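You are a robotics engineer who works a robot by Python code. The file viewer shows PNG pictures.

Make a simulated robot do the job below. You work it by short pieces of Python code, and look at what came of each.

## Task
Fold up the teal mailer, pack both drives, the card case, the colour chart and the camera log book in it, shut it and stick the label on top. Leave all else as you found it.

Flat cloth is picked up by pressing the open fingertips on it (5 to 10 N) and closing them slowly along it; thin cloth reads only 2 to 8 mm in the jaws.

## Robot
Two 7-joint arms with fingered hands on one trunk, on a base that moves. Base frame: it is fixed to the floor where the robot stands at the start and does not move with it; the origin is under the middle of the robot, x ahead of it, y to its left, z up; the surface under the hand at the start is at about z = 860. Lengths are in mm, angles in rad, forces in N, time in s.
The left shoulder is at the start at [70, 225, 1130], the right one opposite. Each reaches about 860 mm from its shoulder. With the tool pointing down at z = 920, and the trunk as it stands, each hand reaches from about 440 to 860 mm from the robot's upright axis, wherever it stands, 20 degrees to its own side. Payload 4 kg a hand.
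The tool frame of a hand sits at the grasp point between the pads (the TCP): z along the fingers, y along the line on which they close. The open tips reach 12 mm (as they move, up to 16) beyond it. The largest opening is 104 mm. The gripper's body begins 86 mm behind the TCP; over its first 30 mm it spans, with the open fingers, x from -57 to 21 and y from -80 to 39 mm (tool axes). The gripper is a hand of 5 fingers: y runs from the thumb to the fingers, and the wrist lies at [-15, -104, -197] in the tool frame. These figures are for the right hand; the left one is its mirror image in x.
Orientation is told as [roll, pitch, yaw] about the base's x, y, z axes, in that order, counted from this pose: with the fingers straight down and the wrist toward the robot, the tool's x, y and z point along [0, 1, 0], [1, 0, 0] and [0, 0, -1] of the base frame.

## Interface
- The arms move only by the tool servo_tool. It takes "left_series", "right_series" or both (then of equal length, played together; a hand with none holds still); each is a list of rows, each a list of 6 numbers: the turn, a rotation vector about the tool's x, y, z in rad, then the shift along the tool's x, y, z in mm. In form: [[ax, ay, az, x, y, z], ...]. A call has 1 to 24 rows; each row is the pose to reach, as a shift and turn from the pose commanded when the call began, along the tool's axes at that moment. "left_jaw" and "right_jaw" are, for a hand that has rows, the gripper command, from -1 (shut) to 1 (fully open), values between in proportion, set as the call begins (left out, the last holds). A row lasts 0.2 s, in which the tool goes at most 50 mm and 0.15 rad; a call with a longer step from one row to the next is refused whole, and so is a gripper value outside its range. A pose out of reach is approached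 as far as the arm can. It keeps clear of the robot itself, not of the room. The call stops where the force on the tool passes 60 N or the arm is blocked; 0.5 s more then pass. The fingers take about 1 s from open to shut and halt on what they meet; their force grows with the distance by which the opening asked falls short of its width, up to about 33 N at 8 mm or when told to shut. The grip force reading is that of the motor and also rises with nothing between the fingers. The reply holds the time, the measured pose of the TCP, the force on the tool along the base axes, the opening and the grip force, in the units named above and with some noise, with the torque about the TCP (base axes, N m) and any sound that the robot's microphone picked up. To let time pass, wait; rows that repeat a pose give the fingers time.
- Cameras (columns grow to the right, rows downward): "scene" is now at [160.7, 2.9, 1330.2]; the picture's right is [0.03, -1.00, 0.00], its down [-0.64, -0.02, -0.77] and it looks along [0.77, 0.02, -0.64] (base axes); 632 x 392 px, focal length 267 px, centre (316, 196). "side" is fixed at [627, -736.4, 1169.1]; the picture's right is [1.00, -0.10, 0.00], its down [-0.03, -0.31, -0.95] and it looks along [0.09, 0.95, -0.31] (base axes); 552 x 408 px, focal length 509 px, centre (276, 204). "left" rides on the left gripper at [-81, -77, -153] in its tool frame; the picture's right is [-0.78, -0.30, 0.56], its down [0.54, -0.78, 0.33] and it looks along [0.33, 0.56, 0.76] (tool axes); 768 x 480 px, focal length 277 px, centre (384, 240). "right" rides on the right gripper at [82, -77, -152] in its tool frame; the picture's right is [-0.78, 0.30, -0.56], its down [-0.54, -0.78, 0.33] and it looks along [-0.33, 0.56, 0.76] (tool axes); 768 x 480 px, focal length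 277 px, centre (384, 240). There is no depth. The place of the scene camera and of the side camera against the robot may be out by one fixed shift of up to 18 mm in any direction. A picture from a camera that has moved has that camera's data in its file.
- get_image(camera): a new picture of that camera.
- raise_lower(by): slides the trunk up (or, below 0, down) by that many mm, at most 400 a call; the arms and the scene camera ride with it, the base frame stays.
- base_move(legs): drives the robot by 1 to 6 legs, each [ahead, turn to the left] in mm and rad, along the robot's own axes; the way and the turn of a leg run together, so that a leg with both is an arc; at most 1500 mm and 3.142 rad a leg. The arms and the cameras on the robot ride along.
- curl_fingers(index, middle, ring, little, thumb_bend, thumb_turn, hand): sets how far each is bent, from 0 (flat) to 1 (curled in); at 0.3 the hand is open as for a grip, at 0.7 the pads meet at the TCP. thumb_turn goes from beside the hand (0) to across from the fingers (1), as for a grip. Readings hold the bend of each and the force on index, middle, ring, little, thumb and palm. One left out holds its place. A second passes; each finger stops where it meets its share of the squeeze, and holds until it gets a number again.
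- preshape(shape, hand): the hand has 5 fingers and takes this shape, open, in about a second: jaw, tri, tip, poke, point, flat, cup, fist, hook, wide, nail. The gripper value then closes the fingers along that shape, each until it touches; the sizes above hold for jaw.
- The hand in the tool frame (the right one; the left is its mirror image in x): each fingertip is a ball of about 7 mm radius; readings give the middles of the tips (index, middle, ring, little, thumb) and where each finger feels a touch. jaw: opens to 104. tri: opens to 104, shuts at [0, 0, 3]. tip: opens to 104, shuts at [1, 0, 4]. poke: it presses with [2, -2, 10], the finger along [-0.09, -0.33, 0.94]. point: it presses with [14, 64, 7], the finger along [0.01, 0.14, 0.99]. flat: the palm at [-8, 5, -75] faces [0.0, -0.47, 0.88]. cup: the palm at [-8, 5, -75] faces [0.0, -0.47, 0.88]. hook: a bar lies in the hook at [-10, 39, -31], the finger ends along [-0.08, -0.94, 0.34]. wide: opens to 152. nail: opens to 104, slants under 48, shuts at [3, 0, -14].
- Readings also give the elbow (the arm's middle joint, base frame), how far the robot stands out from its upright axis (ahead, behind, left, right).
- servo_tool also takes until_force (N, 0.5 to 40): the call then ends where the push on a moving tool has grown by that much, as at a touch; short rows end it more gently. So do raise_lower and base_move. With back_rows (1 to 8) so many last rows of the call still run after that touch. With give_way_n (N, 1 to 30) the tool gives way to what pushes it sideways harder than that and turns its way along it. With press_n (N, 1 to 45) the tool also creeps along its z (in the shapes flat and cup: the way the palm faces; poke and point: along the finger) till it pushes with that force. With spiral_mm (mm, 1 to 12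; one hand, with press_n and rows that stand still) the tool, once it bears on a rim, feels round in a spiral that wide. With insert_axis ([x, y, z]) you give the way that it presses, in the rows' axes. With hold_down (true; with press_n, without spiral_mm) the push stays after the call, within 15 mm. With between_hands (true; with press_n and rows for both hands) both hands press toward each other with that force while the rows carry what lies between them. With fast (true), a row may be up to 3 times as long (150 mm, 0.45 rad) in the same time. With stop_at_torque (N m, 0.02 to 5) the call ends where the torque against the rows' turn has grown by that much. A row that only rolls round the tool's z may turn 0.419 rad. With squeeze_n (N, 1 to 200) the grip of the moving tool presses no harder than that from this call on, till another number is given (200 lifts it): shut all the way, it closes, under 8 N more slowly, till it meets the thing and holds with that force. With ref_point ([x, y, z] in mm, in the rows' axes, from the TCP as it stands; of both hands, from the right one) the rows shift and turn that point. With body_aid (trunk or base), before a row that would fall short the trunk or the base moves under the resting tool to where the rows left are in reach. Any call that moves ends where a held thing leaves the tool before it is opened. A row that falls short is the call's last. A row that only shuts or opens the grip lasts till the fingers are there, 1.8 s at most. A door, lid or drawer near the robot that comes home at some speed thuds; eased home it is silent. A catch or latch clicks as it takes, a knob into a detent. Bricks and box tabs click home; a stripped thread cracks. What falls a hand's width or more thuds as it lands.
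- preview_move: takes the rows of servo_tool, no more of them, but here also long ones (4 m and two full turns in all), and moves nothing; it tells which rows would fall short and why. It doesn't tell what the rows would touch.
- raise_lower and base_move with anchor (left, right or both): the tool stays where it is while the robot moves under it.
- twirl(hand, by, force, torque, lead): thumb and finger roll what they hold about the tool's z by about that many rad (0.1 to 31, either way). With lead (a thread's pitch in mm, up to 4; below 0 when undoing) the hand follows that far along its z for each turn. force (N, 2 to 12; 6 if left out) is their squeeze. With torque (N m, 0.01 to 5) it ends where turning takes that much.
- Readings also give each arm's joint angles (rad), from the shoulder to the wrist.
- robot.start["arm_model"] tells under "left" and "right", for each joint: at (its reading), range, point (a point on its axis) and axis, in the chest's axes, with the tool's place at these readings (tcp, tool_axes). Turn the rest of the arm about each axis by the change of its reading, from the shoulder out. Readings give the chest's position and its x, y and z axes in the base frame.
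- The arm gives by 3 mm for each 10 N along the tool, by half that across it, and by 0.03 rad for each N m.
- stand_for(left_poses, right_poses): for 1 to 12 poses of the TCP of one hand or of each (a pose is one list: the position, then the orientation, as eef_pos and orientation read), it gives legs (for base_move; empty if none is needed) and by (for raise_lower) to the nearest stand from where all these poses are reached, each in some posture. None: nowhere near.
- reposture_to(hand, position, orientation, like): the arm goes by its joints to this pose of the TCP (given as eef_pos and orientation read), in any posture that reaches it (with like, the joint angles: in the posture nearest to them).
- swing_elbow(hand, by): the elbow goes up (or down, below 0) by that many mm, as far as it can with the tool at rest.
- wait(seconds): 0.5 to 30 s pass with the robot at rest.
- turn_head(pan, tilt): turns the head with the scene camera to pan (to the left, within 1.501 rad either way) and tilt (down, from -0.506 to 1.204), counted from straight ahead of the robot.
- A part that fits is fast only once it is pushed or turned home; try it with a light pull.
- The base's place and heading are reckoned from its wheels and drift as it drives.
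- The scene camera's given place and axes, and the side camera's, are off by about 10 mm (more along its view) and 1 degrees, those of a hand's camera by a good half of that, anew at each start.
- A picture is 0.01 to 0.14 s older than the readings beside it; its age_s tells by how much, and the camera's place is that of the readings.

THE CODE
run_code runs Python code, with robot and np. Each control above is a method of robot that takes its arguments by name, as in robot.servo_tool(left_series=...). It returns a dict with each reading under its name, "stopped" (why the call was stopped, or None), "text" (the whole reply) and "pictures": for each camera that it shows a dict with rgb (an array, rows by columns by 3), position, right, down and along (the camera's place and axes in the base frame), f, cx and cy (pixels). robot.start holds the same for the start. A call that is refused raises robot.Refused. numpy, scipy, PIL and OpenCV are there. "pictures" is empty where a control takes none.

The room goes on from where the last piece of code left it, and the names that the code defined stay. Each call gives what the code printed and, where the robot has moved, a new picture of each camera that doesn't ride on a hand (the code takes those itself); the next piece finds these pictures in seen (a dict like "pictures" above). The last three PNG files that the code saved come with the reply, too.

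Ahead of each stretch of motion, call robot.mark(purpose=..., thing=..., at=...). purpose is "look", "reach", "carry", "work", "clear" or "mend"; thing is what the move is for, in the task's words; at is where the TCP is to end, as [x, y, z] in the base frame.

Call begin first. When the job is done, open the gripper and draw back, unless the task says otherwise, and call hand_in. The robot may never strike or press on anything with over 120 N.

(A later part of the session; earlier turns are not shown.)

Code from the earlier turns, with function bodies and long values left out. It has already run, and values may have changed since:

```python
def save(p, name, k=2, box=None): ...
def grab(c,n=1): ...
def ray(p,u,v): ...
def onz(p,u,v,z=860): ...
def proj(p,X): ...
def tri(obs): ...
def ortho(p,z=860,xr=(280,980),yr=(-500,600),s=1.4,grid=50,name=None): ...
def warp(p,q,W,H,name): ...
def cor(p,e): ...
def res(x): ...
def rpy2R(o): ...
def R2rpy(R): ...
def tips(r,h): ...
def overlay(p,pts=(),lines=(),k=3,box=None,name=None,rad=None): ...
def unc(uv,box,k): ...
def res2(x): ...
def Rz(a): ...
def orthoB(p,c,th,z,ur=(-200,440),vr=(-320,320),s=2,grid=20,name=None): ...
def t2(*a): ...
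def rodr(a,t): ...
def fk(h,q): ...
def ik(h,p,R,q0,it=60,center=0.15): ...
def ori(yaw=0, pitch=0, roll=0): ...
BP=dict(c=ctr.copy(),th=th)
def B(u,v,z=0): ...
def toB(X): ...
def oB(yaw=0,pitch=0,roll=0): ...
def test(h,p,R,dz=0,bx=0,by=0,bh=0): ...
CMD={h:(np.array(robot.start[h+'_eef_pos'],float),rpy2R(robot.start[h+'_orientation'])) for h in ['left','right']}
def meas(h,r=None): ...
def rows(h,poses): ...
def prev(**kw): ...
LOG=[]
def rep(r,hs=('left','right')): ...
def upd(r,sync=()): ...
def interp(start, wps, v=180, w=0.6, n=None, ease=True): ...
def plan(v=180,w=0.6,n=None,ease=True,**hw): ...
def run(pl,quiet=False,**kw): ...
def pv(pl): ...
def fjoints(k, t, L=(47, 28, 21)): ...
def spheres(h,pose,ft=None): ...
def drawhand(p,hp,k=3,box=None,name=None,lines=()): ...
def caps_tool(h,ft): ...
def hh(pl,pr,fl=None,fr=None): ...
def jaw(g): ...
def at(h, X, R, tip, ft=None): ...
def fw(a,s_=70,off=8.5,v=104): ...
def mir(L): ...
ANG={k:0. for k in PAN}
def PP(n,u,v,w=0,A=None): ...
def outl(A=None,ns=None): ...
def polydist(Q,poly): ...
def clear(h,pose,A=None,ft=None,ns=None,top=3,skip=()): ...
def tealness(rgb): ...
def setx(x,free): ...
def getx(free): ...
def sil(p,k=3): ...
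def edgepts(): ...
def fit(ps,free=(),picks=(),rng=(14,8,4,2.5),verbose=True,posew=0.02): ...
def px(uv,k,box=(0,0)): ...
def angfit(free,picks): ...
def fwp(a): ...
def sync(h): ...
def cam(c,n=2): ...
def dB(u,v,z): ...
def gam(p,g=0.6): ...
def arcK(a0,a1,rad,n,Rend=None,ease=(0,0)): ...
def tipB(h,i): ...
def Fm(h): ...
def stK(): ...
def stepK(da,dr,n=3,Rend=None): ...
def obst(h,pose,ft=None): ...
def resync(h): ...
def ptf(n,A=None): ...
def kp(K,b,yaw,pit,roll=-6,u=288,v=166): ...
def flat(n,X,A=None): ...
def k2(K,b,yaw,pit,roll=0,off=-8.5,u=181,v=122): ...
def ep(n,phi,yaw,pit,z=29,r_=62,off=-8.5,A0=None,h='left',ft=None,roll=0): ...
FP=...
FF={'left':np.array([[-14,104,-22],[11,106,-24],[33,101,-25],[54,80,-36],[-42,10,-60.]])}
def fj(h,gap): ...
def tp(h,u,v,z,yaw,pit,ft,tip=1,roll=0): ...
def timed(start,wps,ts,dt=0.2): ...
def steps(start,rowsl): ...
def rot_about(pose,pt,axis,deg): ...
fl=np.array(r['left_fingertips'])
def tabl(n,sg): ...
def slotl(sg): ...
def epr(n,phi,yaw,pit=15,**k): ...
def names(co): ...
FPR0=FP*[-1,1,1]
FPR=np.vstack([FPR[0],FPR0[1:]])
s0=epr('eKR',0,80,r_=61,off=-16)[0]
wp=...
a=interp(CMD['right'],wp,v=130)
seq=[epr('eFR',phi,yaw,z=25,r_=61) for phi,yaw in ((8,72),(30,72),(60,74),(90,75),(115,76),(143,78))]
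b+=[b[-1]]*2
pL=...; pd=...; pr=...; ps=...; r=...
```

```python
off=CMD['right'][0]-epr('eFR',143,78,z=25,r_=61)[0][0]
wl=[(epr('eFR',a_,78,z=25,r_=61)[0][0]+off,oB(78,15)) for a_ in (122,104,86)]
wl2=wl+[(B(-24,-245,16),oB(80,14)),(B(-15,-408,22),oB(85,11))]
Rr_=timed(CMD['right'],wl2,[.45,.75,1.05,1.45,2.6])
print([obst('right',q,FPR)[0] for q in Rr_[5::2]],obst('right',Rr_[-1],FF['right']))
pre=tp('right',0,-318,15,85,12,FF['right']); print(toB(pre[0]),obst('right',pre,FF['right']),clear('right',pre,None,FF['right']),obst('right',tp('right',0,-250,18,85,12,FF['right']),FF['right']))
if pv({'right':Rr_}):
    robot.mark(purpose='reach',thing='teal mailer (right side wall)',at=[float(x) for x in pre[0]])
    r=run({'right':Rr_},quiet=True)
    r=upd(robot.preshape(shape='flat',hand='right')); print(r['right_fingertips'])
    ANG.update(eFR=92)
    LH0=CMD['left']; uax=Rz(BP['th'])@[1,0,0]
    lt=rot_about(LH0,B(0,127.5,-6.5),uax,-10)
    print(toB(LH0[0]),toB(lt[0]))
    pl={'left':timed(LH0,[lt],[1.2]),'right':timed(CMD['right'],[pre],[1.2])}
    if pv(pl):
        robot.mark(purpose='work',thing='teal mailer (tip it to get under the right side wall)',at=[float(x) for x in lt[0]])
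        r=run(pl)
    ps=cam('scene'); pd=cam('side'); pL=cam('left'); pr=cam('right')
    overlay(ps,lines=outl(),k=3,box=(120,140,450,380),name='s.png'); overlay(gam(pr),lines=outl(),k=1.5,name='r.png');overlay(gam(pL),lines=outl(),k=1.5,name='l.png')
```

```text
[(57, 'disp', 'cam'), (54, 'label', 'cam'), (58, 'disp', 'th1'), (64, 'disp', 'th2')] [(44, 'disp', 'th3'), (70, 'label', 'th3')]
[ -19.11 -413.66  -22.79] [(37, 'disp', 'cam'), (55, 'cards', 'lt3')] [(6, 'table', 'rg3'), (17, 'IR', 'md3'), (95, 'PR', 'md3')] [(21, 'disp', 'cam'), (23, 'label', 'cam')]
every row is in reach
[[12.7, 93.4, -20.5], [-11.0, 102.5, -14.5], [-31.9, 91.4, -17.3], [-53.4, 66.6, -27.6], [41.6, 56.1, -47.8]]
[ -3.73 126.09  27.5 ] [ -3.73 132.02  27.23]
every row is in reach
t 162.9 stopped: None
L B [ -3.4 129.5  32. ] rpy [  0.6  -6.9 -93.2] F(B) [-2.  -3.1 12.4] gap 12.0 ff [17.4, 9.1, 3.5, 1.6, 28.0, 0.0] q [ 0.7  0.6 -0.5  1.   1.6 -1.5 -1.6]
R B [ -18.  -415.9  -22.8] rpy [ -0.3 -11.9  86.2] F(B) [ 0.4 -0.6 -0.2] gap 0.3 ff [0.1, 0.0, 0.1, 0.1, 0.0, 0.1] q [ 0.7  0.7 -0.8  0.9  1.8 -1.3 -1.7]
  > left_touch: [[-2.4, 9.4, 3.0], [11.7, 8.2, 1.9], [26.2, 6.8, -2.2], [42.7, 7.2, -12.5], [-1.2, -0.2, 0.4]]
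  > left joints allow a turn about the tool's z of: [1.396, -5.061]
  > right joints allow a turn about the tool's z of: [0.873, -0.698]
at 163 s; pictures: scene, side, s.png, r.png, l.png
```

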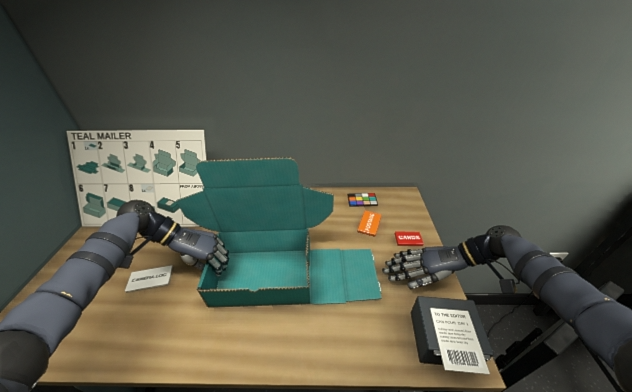

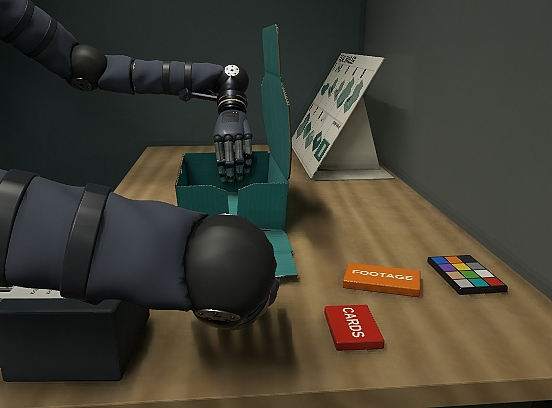

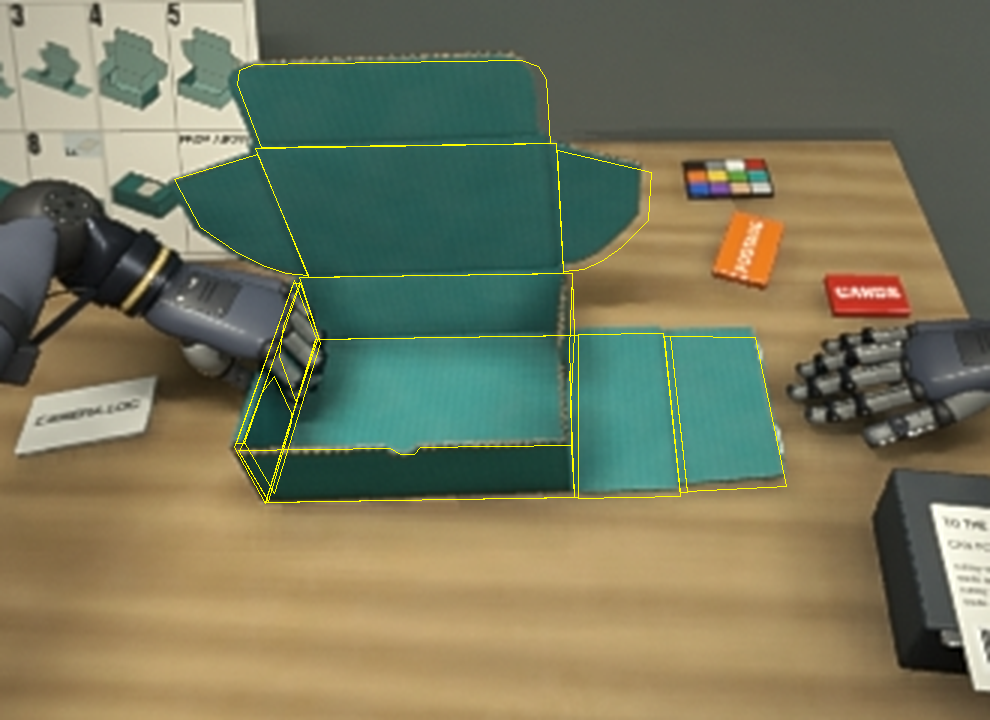

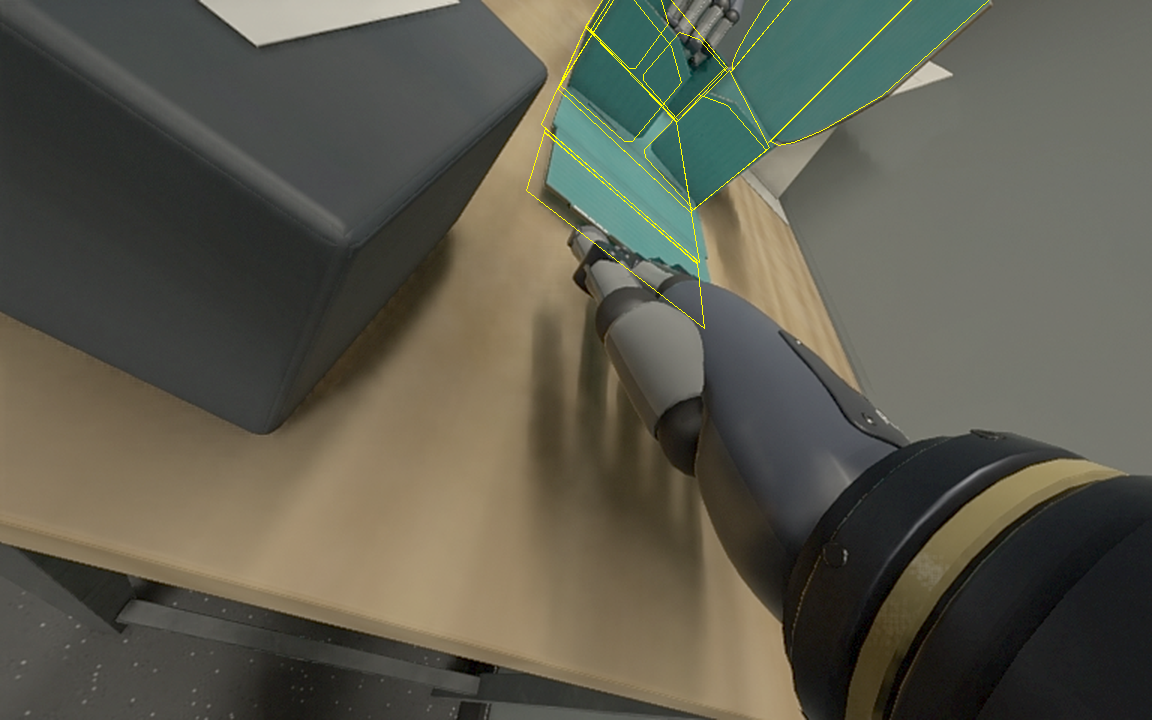

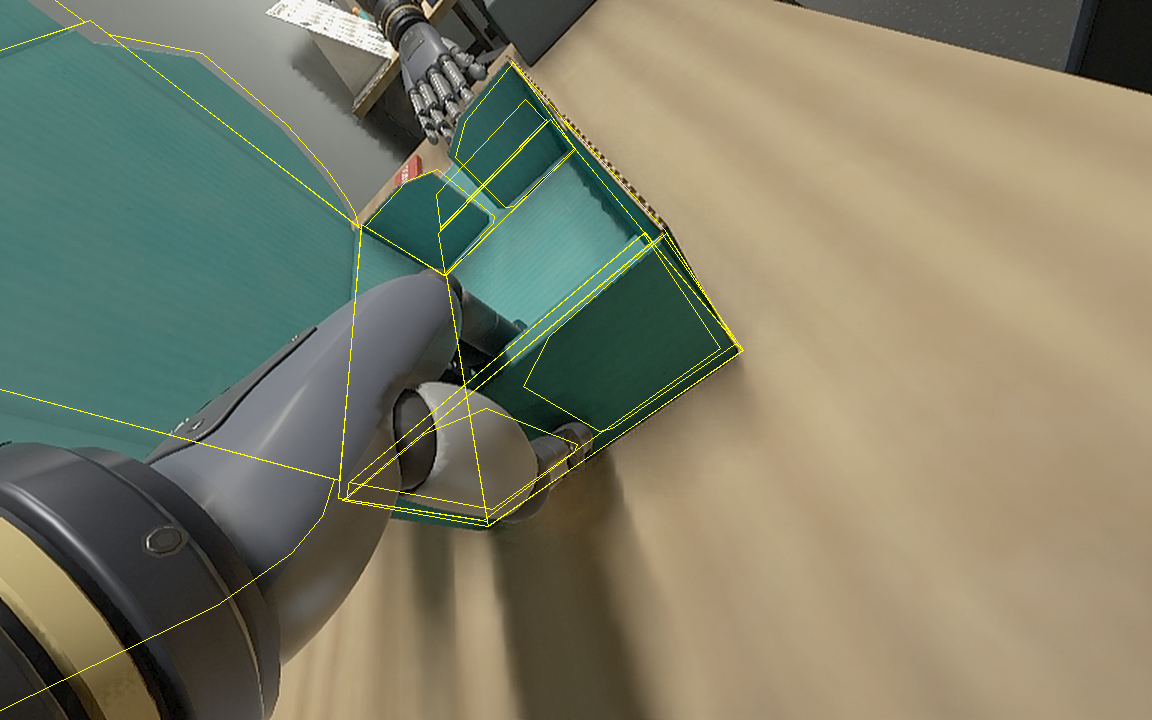

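```python
c=CMD['left']
lt2=rot_about(c,c[0],uax,-7); lt2=(lt2[0]+Rz(BP['th'])@[0,6.5,-3],lt2[1])
pl={'left':timed(c,[lt2],[.8])}
if pv(pl): r=run(pl)
ps=cam('scene'); pd=cam('side'); pL=cam('left'); pr=cam('right')
overlay(ps,lines=outl(),k=3,box=(120,140,450,380),name='s.png'); overlay(gam(pr),lines=outl(),k=3,box=(280,0,560,260),name='r.png');overlay(gam(pL),lines=outl(),k=1.5,name='l.png')
```

```text
every row is in reach
!! lag left [-0.8 -2.3  7.1]
t 164.0 stopped: None
L B [ -4.6 136.2  31.3] rpy [  1.8 -14.3 -93.5] F(B) [ 0.6 -4.5 14.5] gap 12.1 ff [18.9, 10.5, 3.6, 0.6, 26.7, 0.0] q [ 0.7  0.6 -0.5  0.9  1.7 -1.6 -1.7]
  > left_touch: [[-2.9, 9.8, 3.0], [10.8, 8.8, 1.5], [26.8, 7.2, -1.7], [43.5, 5.9, -12.5], [-0.6, -0.3, -0.1]]
  > left joints allow a turn about the tool's z of: [1.222, -3.316]
at 164 s; pictures: scene, side, s.png, r.png, l.png
```

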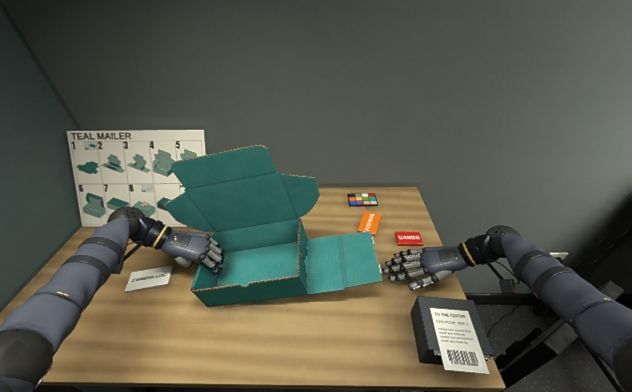

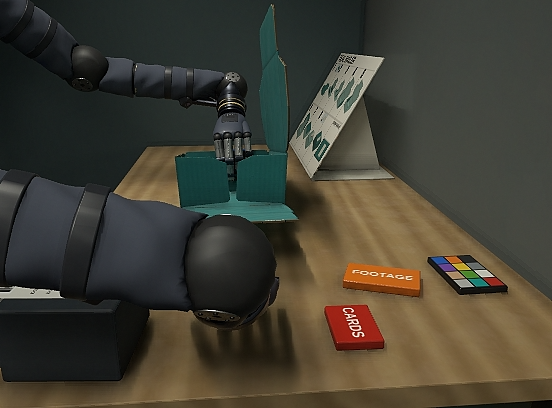

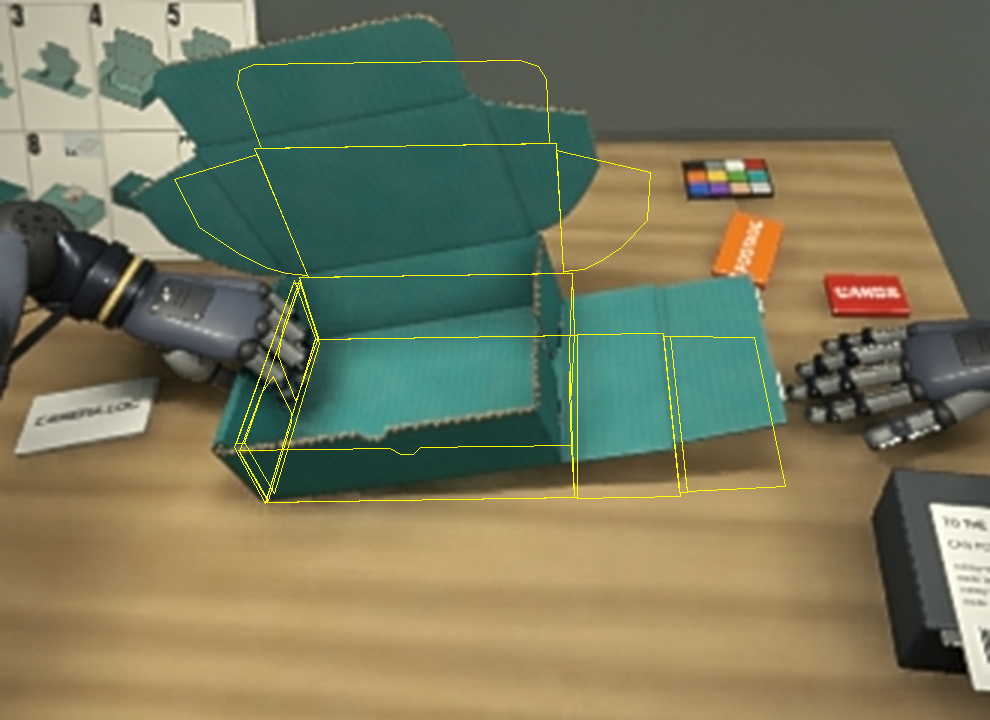

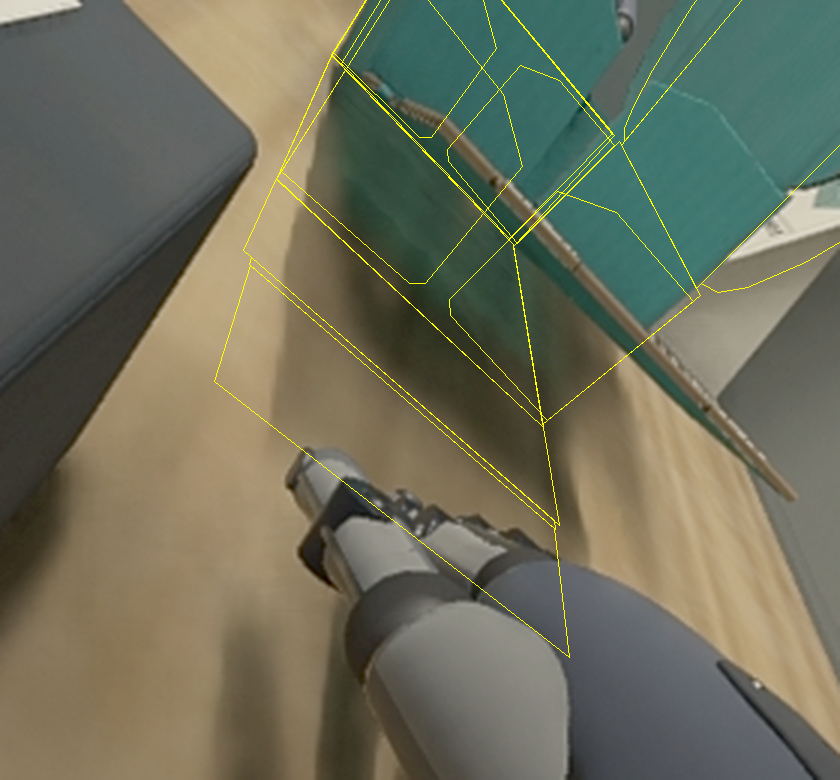

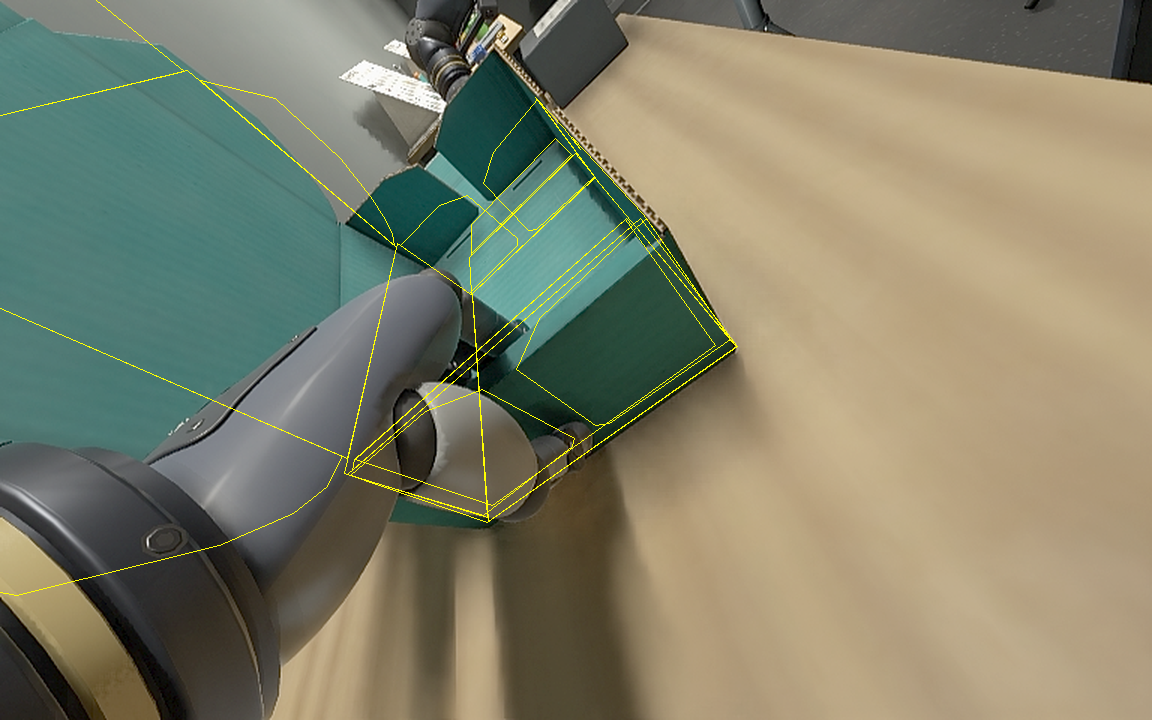

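```python
BP['c']=BP['c']+(Rz(BP['th'])@[0,1.5,0])[:2]
FF['right']=np.array(r['right_fingertips'])
W=[(0,-250,26,85,12),(1,-240,54,86,13),(2,-229,92,87,15),(4,-201,128,88,16),(6,-163,149,89,17),(8,-114,152,90,18)]
Rr_=timed(CMD['right'],[tp('right',*w,FF['right']) for w in W],[.8,1.6,2.15,2.7,3.2,4.0])
ld=(LH0[0]+[0,0,-1.5],LH0[1])
L=timed(CMD['left'],[CMD['left'],ld,ld],[.4,1.7,4.0])
print(steps(CMD['left'],L),steps(CMD['right'],Rr_))
print([obst('right',q,FF['right'])[0] for q in Rr_[1:10:2]])
print([clear('right',q,None,FF['right'],ns=['K','lid','WR','F','eKR','eFR'],top=1) for q in Rr_[3::4]])
pl={'left':L,'right':Rr_}
if pv(pl):
    robot.mark(purpose='work',thing='teal mailer (raise the right side wall)',at=[float(x) for x in Rr_[-1][0]])
    r=run(pl)
print(toB(tips(r,'right')).round(0))
ps=cam('scene'); pd=cam('side'); pL=cam('left'); pr=cam('right')
ANG.update(SR=90,PR=10,IR=10)
fit([ps,pL,pr],['K','lid'])
overlay(ps,lines=outl(),k=3,box=(120,140,450,380),name='s.png'); overlay(gam(pL),lines=outl(),k=1.5,name='l.png'); overlay(gam(pr),lines=outl(),k=1.5,name='r.png')
```

```text
(np.float64(2.9), np.float64(0.068)) (np.float64(22.9), np.float64(0.016))
[(22, 'disp', 'cam'), (26, 'disp', 'cam'), (36, 'disp', 'cam'), (51, 'disp', 'cam'), (65, 'disp', 'th2')]
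[[(18, 'table', 'ix3')], [(46, 'table', 'ix3')], [(72, 'WR', 'rg3')], [(25, 'WR', 'lt3')], [(20, 'WR', 'lt2')]]
every row is in reach
t 168.5 stopped: None
L B [ -2.3 125.4  31.6] rpy [  0.3   3.  -92.9] F(B) [ 2.4 -0.4 12.2] gap 9.6 ff [16.6, 9.0, 3.1, 0.0, 28.2, 0.0] q [ 0.7  0.6 -0.6  1.1  1.4 -1.5 -1.5]
R B [  -2.9 -208.9  101.7] rpy [ -0.3 -18.1  91.1] F(B) [ 0.3 -1.7 -0.9] gap 0.3 ff [0.0, 1.2, 0.1, 0.0, 0.0, 0.0] q [ 0.9  0.5 -0.9  1.3  1.8 -1.2 -1.2]
  > left_touch: [[-9.9, 8.6, 3.4], [10.4, 6.9, 3.5], [26.3, 4.4, -0.9], -, [-2.8, -1.9, 0.4]]
  > right_touch: [-, [-6.9, 116.0, -21.0], -, -, -]
  > left joints allow a turn about the tool's z of: [1.745, -4.887]
  > right joints allow a turn about the tool's z of: [3.84, -1.92]
  > heard: click, click
[[ -14. -126.  151.]
 [   7. -112.  156.]
 [  29. -124.  155.]
 [  51. -148.  159.]
 [ -44. -170.  164.]]
fit [633.4 150.5   3. ] {'K': 86.2, 'lid': 9.3} n [145, 59, 135] med 0.96 picks []
at 168 s; pictures: scene, side, s.png, l.png, r.png
```

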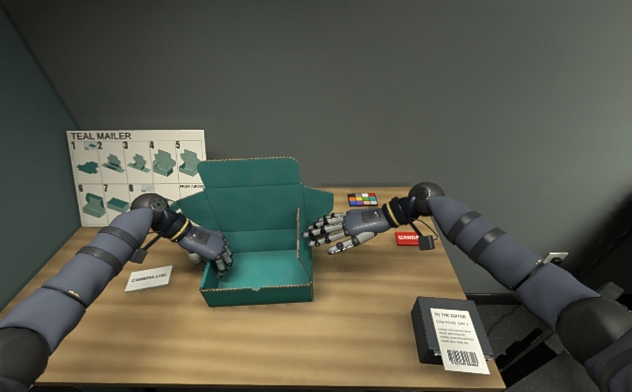

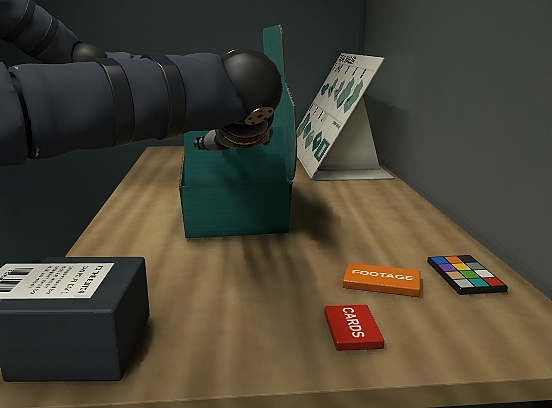

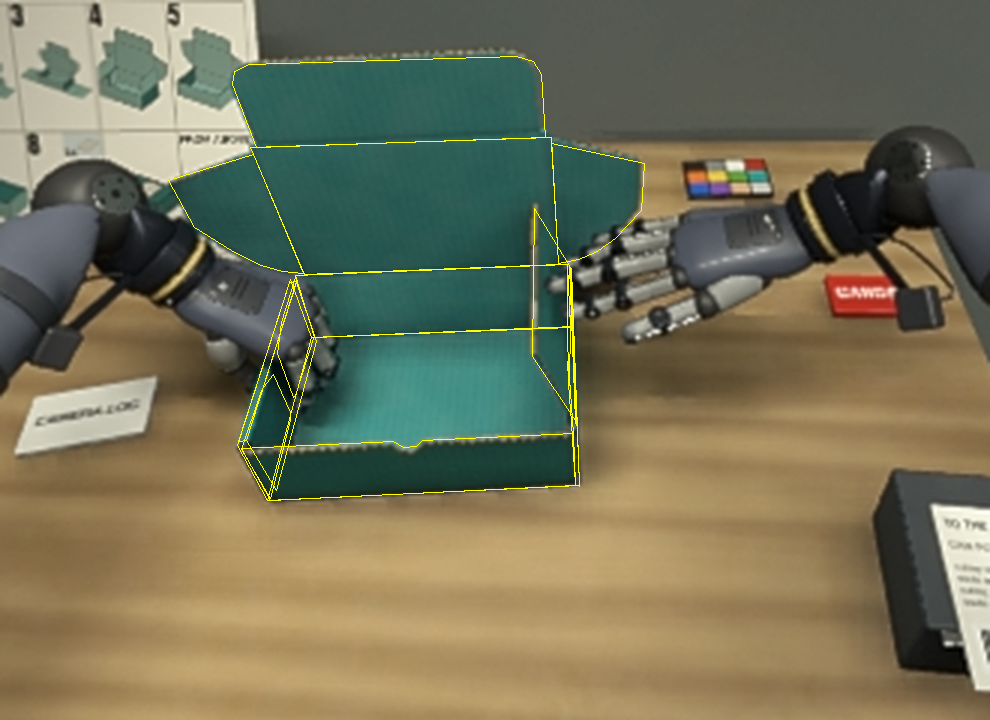

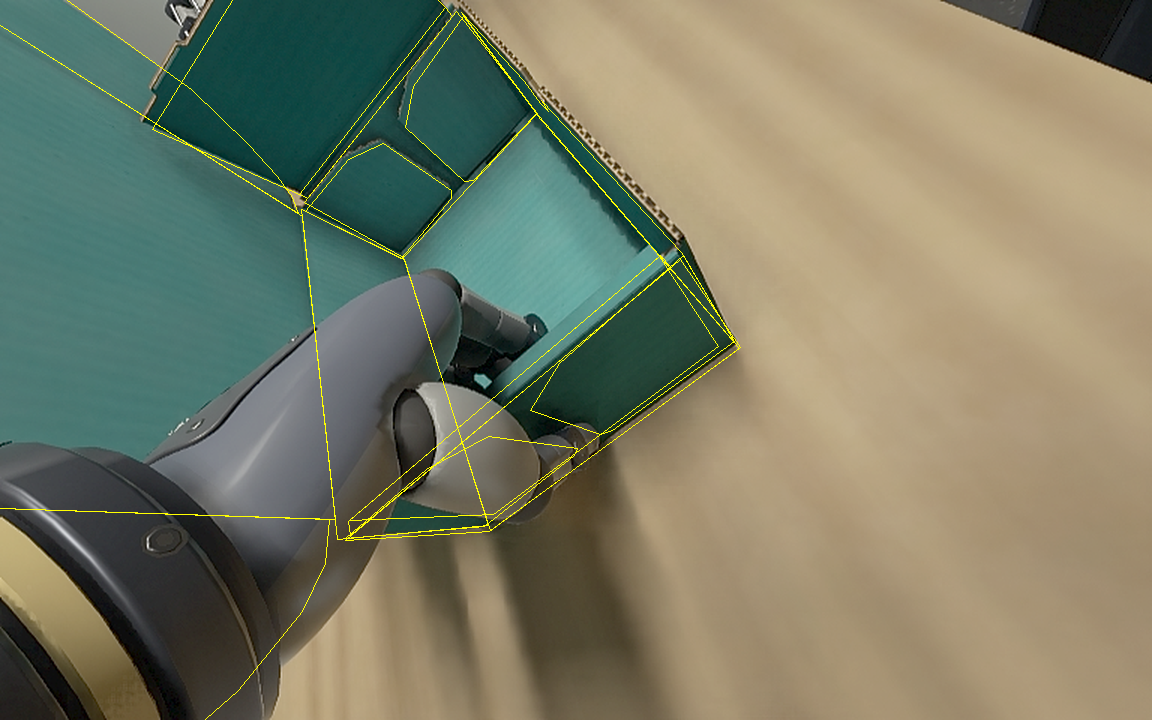

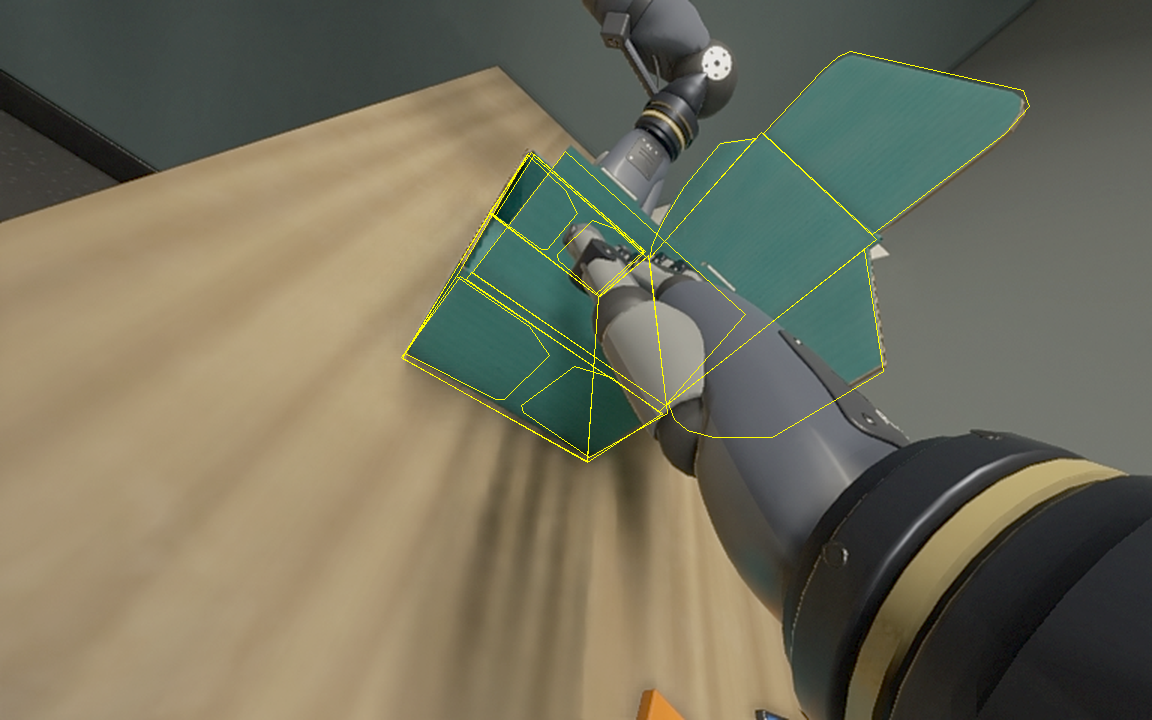

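```python
for l in LOG:
    if l.get('time_s',0)>137 and 'left_fingertips' in l:
        t_=np.array(l['left_fingertips']); print(l['time_s'],l['left_finger_gap'],'ix',t_[0],'md',t_[1,1:],'th',t_[4,1:],'d',round(np.linalg.norm((t_[0]*.65+t_[1]*.35-t_[4])[1:]),1),l['left_finger forces'][:5])
pL=cam('left',4); ps=cam('scene',6)
overlay(gam(pL),k=10,box=(400,130,510,250),name='l.png'); overlay(gam(ps),k=12,box=(185,235,255,315),name='s.png')
```

```text
137.8 16.1 ix [-6.8 11.7  2.9] md [12.9  2.2] th [-5.3  0.1] d 17.6 [11.2, 4.5, 0.1, 0.1, 19.1]
138.3 11.7 ix [-6.7 11.1  2.9] md [12.3  3.3] th [-5.3  0.1] d 17.1 [13.3, 7.3, 1.1, 2.2, 26.3]
139.6 11.4 ix [-6.2 11.   3.2] md [11.9  2.2] th [-6.   0.9] d 17.4 [15.1, 8.7, 1.0, 1.1, 29.1]
144.8 10.2 ix [-9.6 11.1  2.9] md [10.9  1.4] th [-6.3  1.8] d 17.3 [16.4, 9.5, 3.3, 0.0, 28.0]
146.4 11.0 ix [-2.4 12.   3.4] md [11.8  2. ] th [-6.3  1. ] d 18.3 [17.1, 9.8, 3.0, 0.0, 30.5]
150.7 11.0 ix [-2.4 12.   3.4] md [11.8  2. ] th [-6.4  1. ] d 18.4 [17.0, 9.4, 3.0, 0.1, 29.9]
153.5 11.1 ix [-2.4 12.   3.4] md [11.9  2.4] th [-6.4  1. ] d 18.5 [16.7, 9.2, 2.6, 0.1, 29.1]
156.5 11.1 ix [-2.4 12.   3.4] md [11.1  0.9] th [-6.4  1. ] d 18.1 [17.3, 9.0, 2.2, 0.0, 28.8]
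159.6 11.1 ix [-2.4 12.   3.4] md [11.1  0.9] th [-6.4  1. ] d 18.1 [17.6, 9.0, 2.3, 0.0, 28.6]
160.5 11.1 ix [-2.4 12.   3.4] md [11.1  0.9] th [-6.4  1. ] d 18.1 [17.4, 9.1, 2.1, 0.0, 28.7]
162.9 12.0 ix [-2.7 13.2  3.2] md [12.7  2. ] th [-5.2 -0.5] d 18.5 [17.4, 9.1, 3.5, 1.6, 28.0]
164.0 12.1 ix [-2.7 13.2  3.2] md [12.7  2. ] th [-4.4 -0.3] d 17.7 [18.9, 10.5, 3.6, 0.6, 26.7]
168.5 9.6 ix [-8.9 13.2  2.3] md [10.9  1.2] th [-5.8  0.4] d 18.3 [16.6, 9.0, 3.1, 0.0, 28.2]
at 168 s; pictures: l.png, s.png
```

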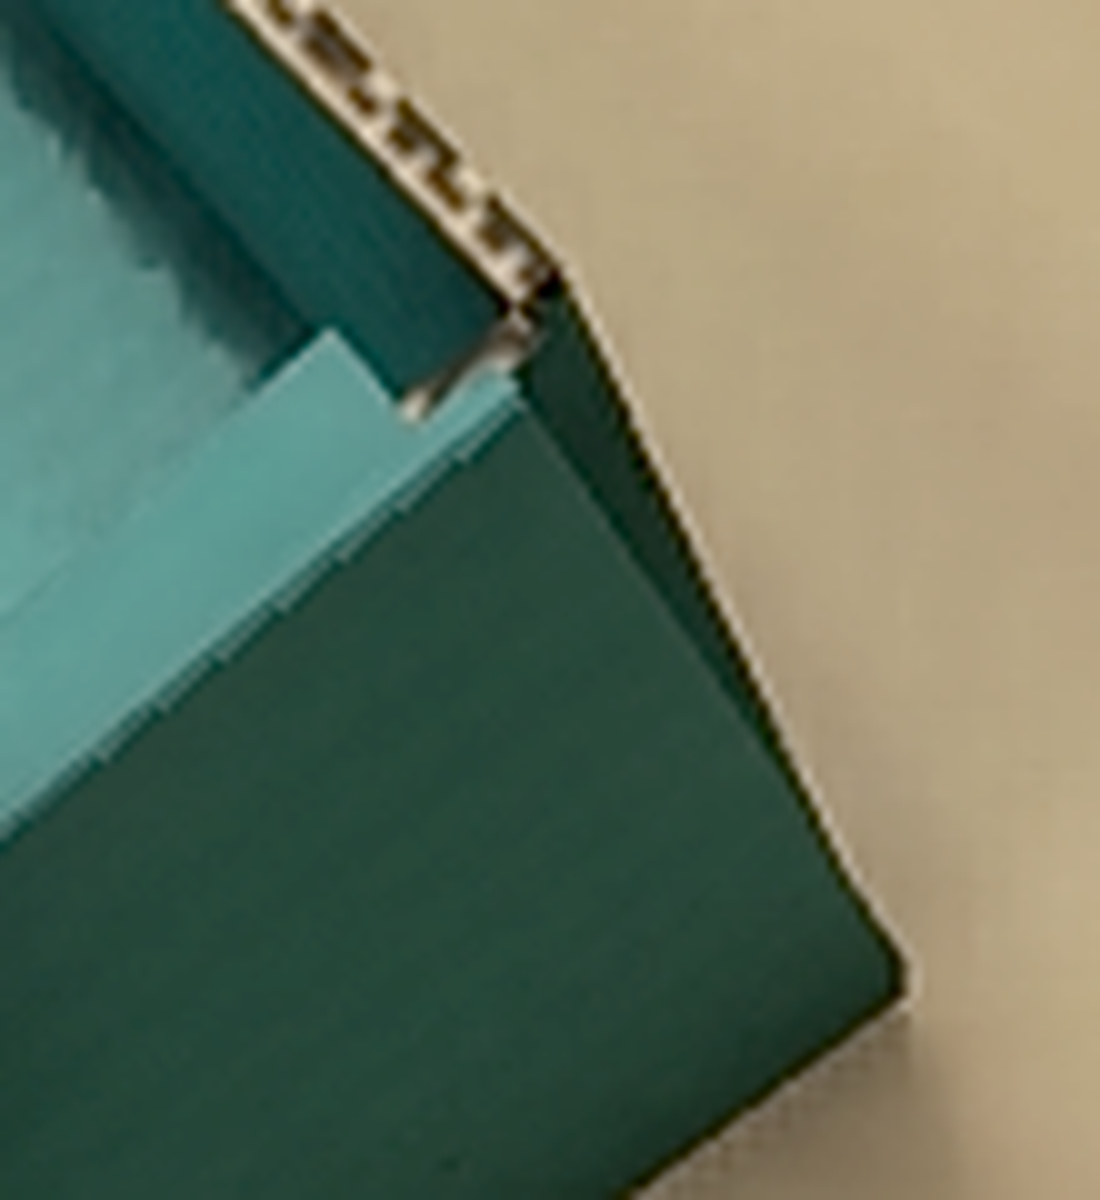

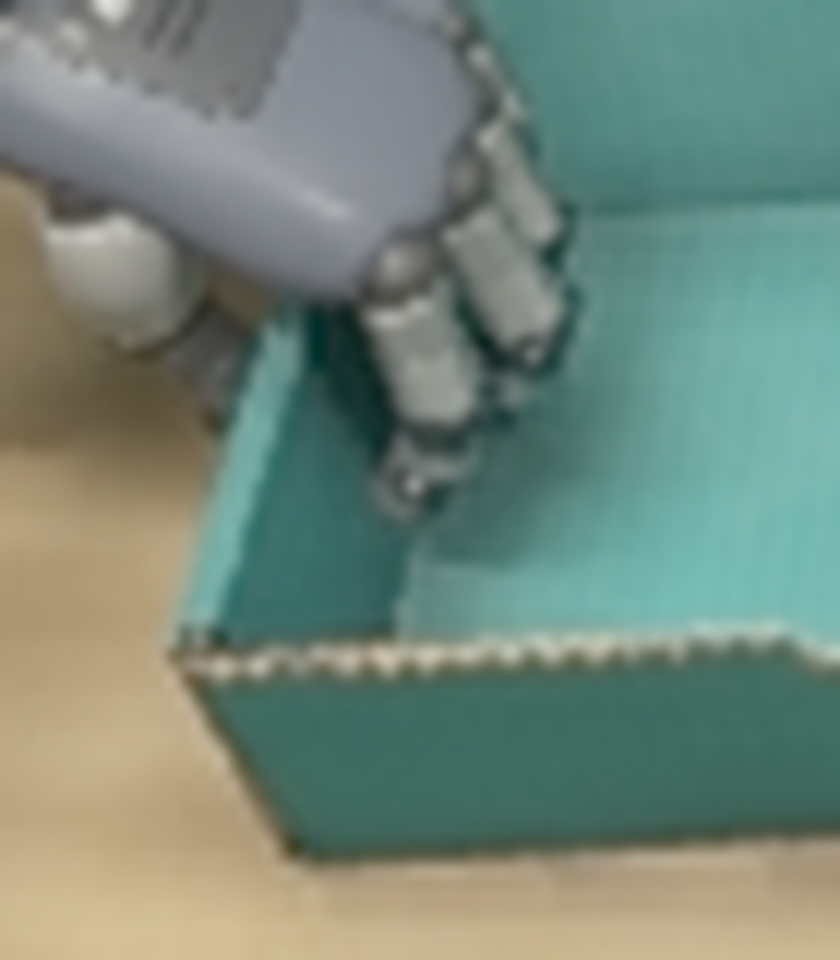

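```python
ps=cam('scene'); pd=cam('side'); pL=cam('left'); pr=cam('right')
ANG.update(F=86.5,rx=-1,dz=2)
fit([ps,pd,pL,pr],['K','lid','rx','dz','F'])
overlay(gam(pr),lines=outl(),k=3,box=(250,80,560,330),name='r.png'); overlay(gam(pd),lines=outl(),k=4,box=(160,100,320,260),name='d.png')
print(toB(tips(r,'left')).round(1),toB(tips(r,'right')).round(1))
```

```text
fit [633.4 149.8   2.9] {'K': 86.7, 'lid': 8.8, 'rx': 0.0, 'dz': 4.4, 'F': 88.2} n [149, 134, 80, 182] med 0.73 picks []
[[-14.8 113.7  28.6]
 [  5.3 113.9  29.9]
 [ 21.8 112.9  32.3]
 [ 37.4 111.   43.2]
 [ -7.4 131.9  31.5]] [[ -23.7 -125.1  150.9]
 [  -2.6 -111.3  156.2]
 [  19.2 -124.5  154.8]
 [  39.9 -149.4  159.1]
 [ -55.4 -168.5  164.1]]
at 168 s; pictures: r.png, d.png
```

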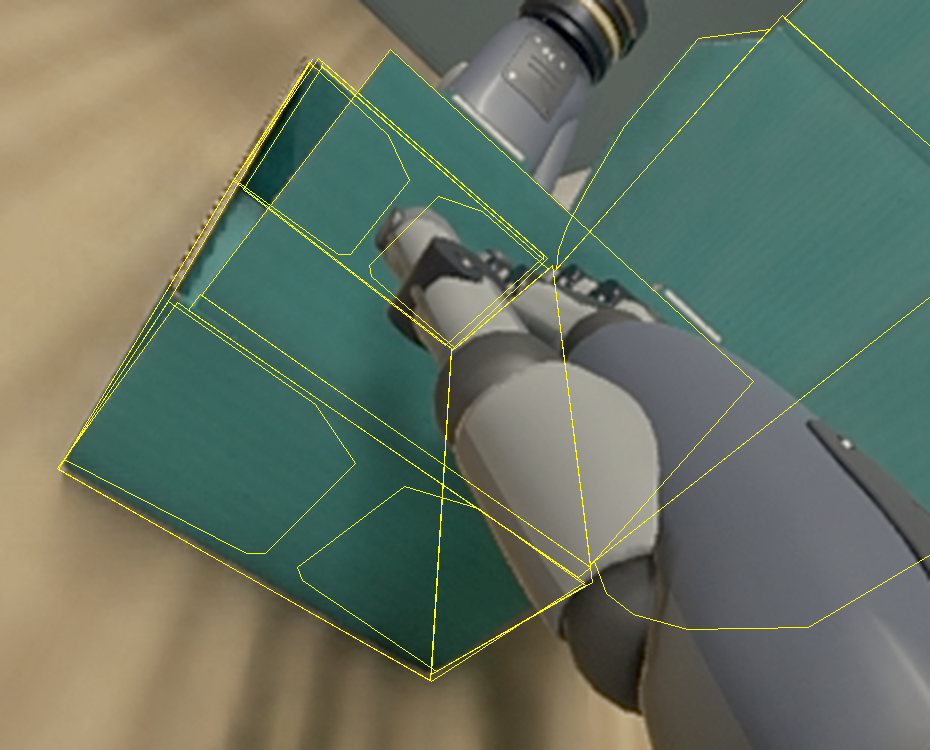

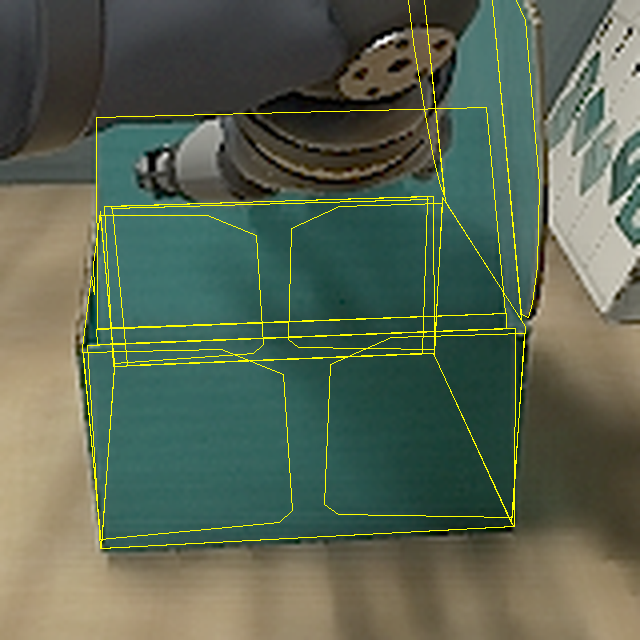

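```python
ANG.update(rx=0,dz=0,F=87)
robot.mark(purpose='work',thing='teal mailer (roll the right inner wall over)',at=[float(x) for x in B(-8,-104,50)])
r=upd(robot.preshape(shape='jaw',hand='right')); print(r['right_finger forces'])
f54=fl*[-1,1,1]
W=[(3,-124,135,90,20),(3,-103,135,90,22),(3,-86,121,90,23),(3,-73,96,90,23)]
Rr_=timed(CMD['right'],[tp('right',*w,f54) for w in W],[.8,1.3,1.8,2.4])
c=CMD['left']; ld=(c[0]+Rz(BP['th'])@[0,-2,-2],c[1]); L=timed(c,[ld,ld],[.6,2.4])
pl={'left':L,'right':Rr_}
print([hh(a_,b_,None,f54) for a_,b_ in zip(L[-1:],Rr_[-1:])])
if pv(pl): r=run(pl,right_jaw=jaw(54))
print(toB(tips(r,'right')).round(0))
ps=cam('scene'); pd=cam('side'); pL=cam('left'); pr=cam('right')
ANG.update(SR=90,PR=45,IR=45)
fit([ps,pd,pL,pr],['K','lid'])
overlay(ps,lines=outl(),k=4,box=(170,200,400,340),name='s.png'); overlay(gam(pL),lines=outl(),k=3,box=(150,0,520,300),name='l.png'); overlay(gam(pr),lines=outl(),k=1.5,name='r.png')
```

```text
[0.0, 0.0, 0.5, 0.1, 0.0, 0.0]
[(138, 'rg1', 'md3')]
every row is in reach
!! lag left [-0.4  1.6  7.9]
t 172.3 stopped: None
L B [ -6.4 124.7  31.9] rpy [  0.2   3.  -93.1] F(B) [-0.4  3.5 17.5] gap 10.8 ff [17.2, 7.2, 3.5, 0.0, 31.6, 0.0] q [ 0.7  0.6 -0.6  1.1  1.4 -1.5 -1.5]
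R B [  -7.  -107.5   86.3] rpy [ -0.3 -23.2  92.8] F(B) [-0.7 -0.3  2. ] gap 55.0 ff [0.0, 2.0, 0.1, 0.1, 0.1, 0.0] q [ 0.9  0.3 -0.9  1.1  1.8 -1.1 -1.3]
  > left_touch: [[-6.9, 9.4, 3.5], [10.6, 6.7, 1.7], [26.9, 4.6, -1.0], -, [-1.4, -2.0, -0.4]]
  > right_touch: [-, [-8.8, 35.4, 12.2], -, -, -]
  > left joints allow a turn about the tool's z of: [1.745, -4.887]
  > right joints allow a turn about the tool's z of: [4.014, -0.873]
  > heard: click, click
[[ -13.  -74.   96.]
 [   4.  -74.   96.]
 [  20.  -76.  100.]
 [  36.  -78.  113.]
 [  -7. -138.   70.]]
fit [634.1 155.    2.6] {'K': 87.2, 'lid': 6.4} n [136, 155, 76, 143] med 0.71 picks []
at 172 s; pictures: scene, side, s.png, l.png, r.png
```

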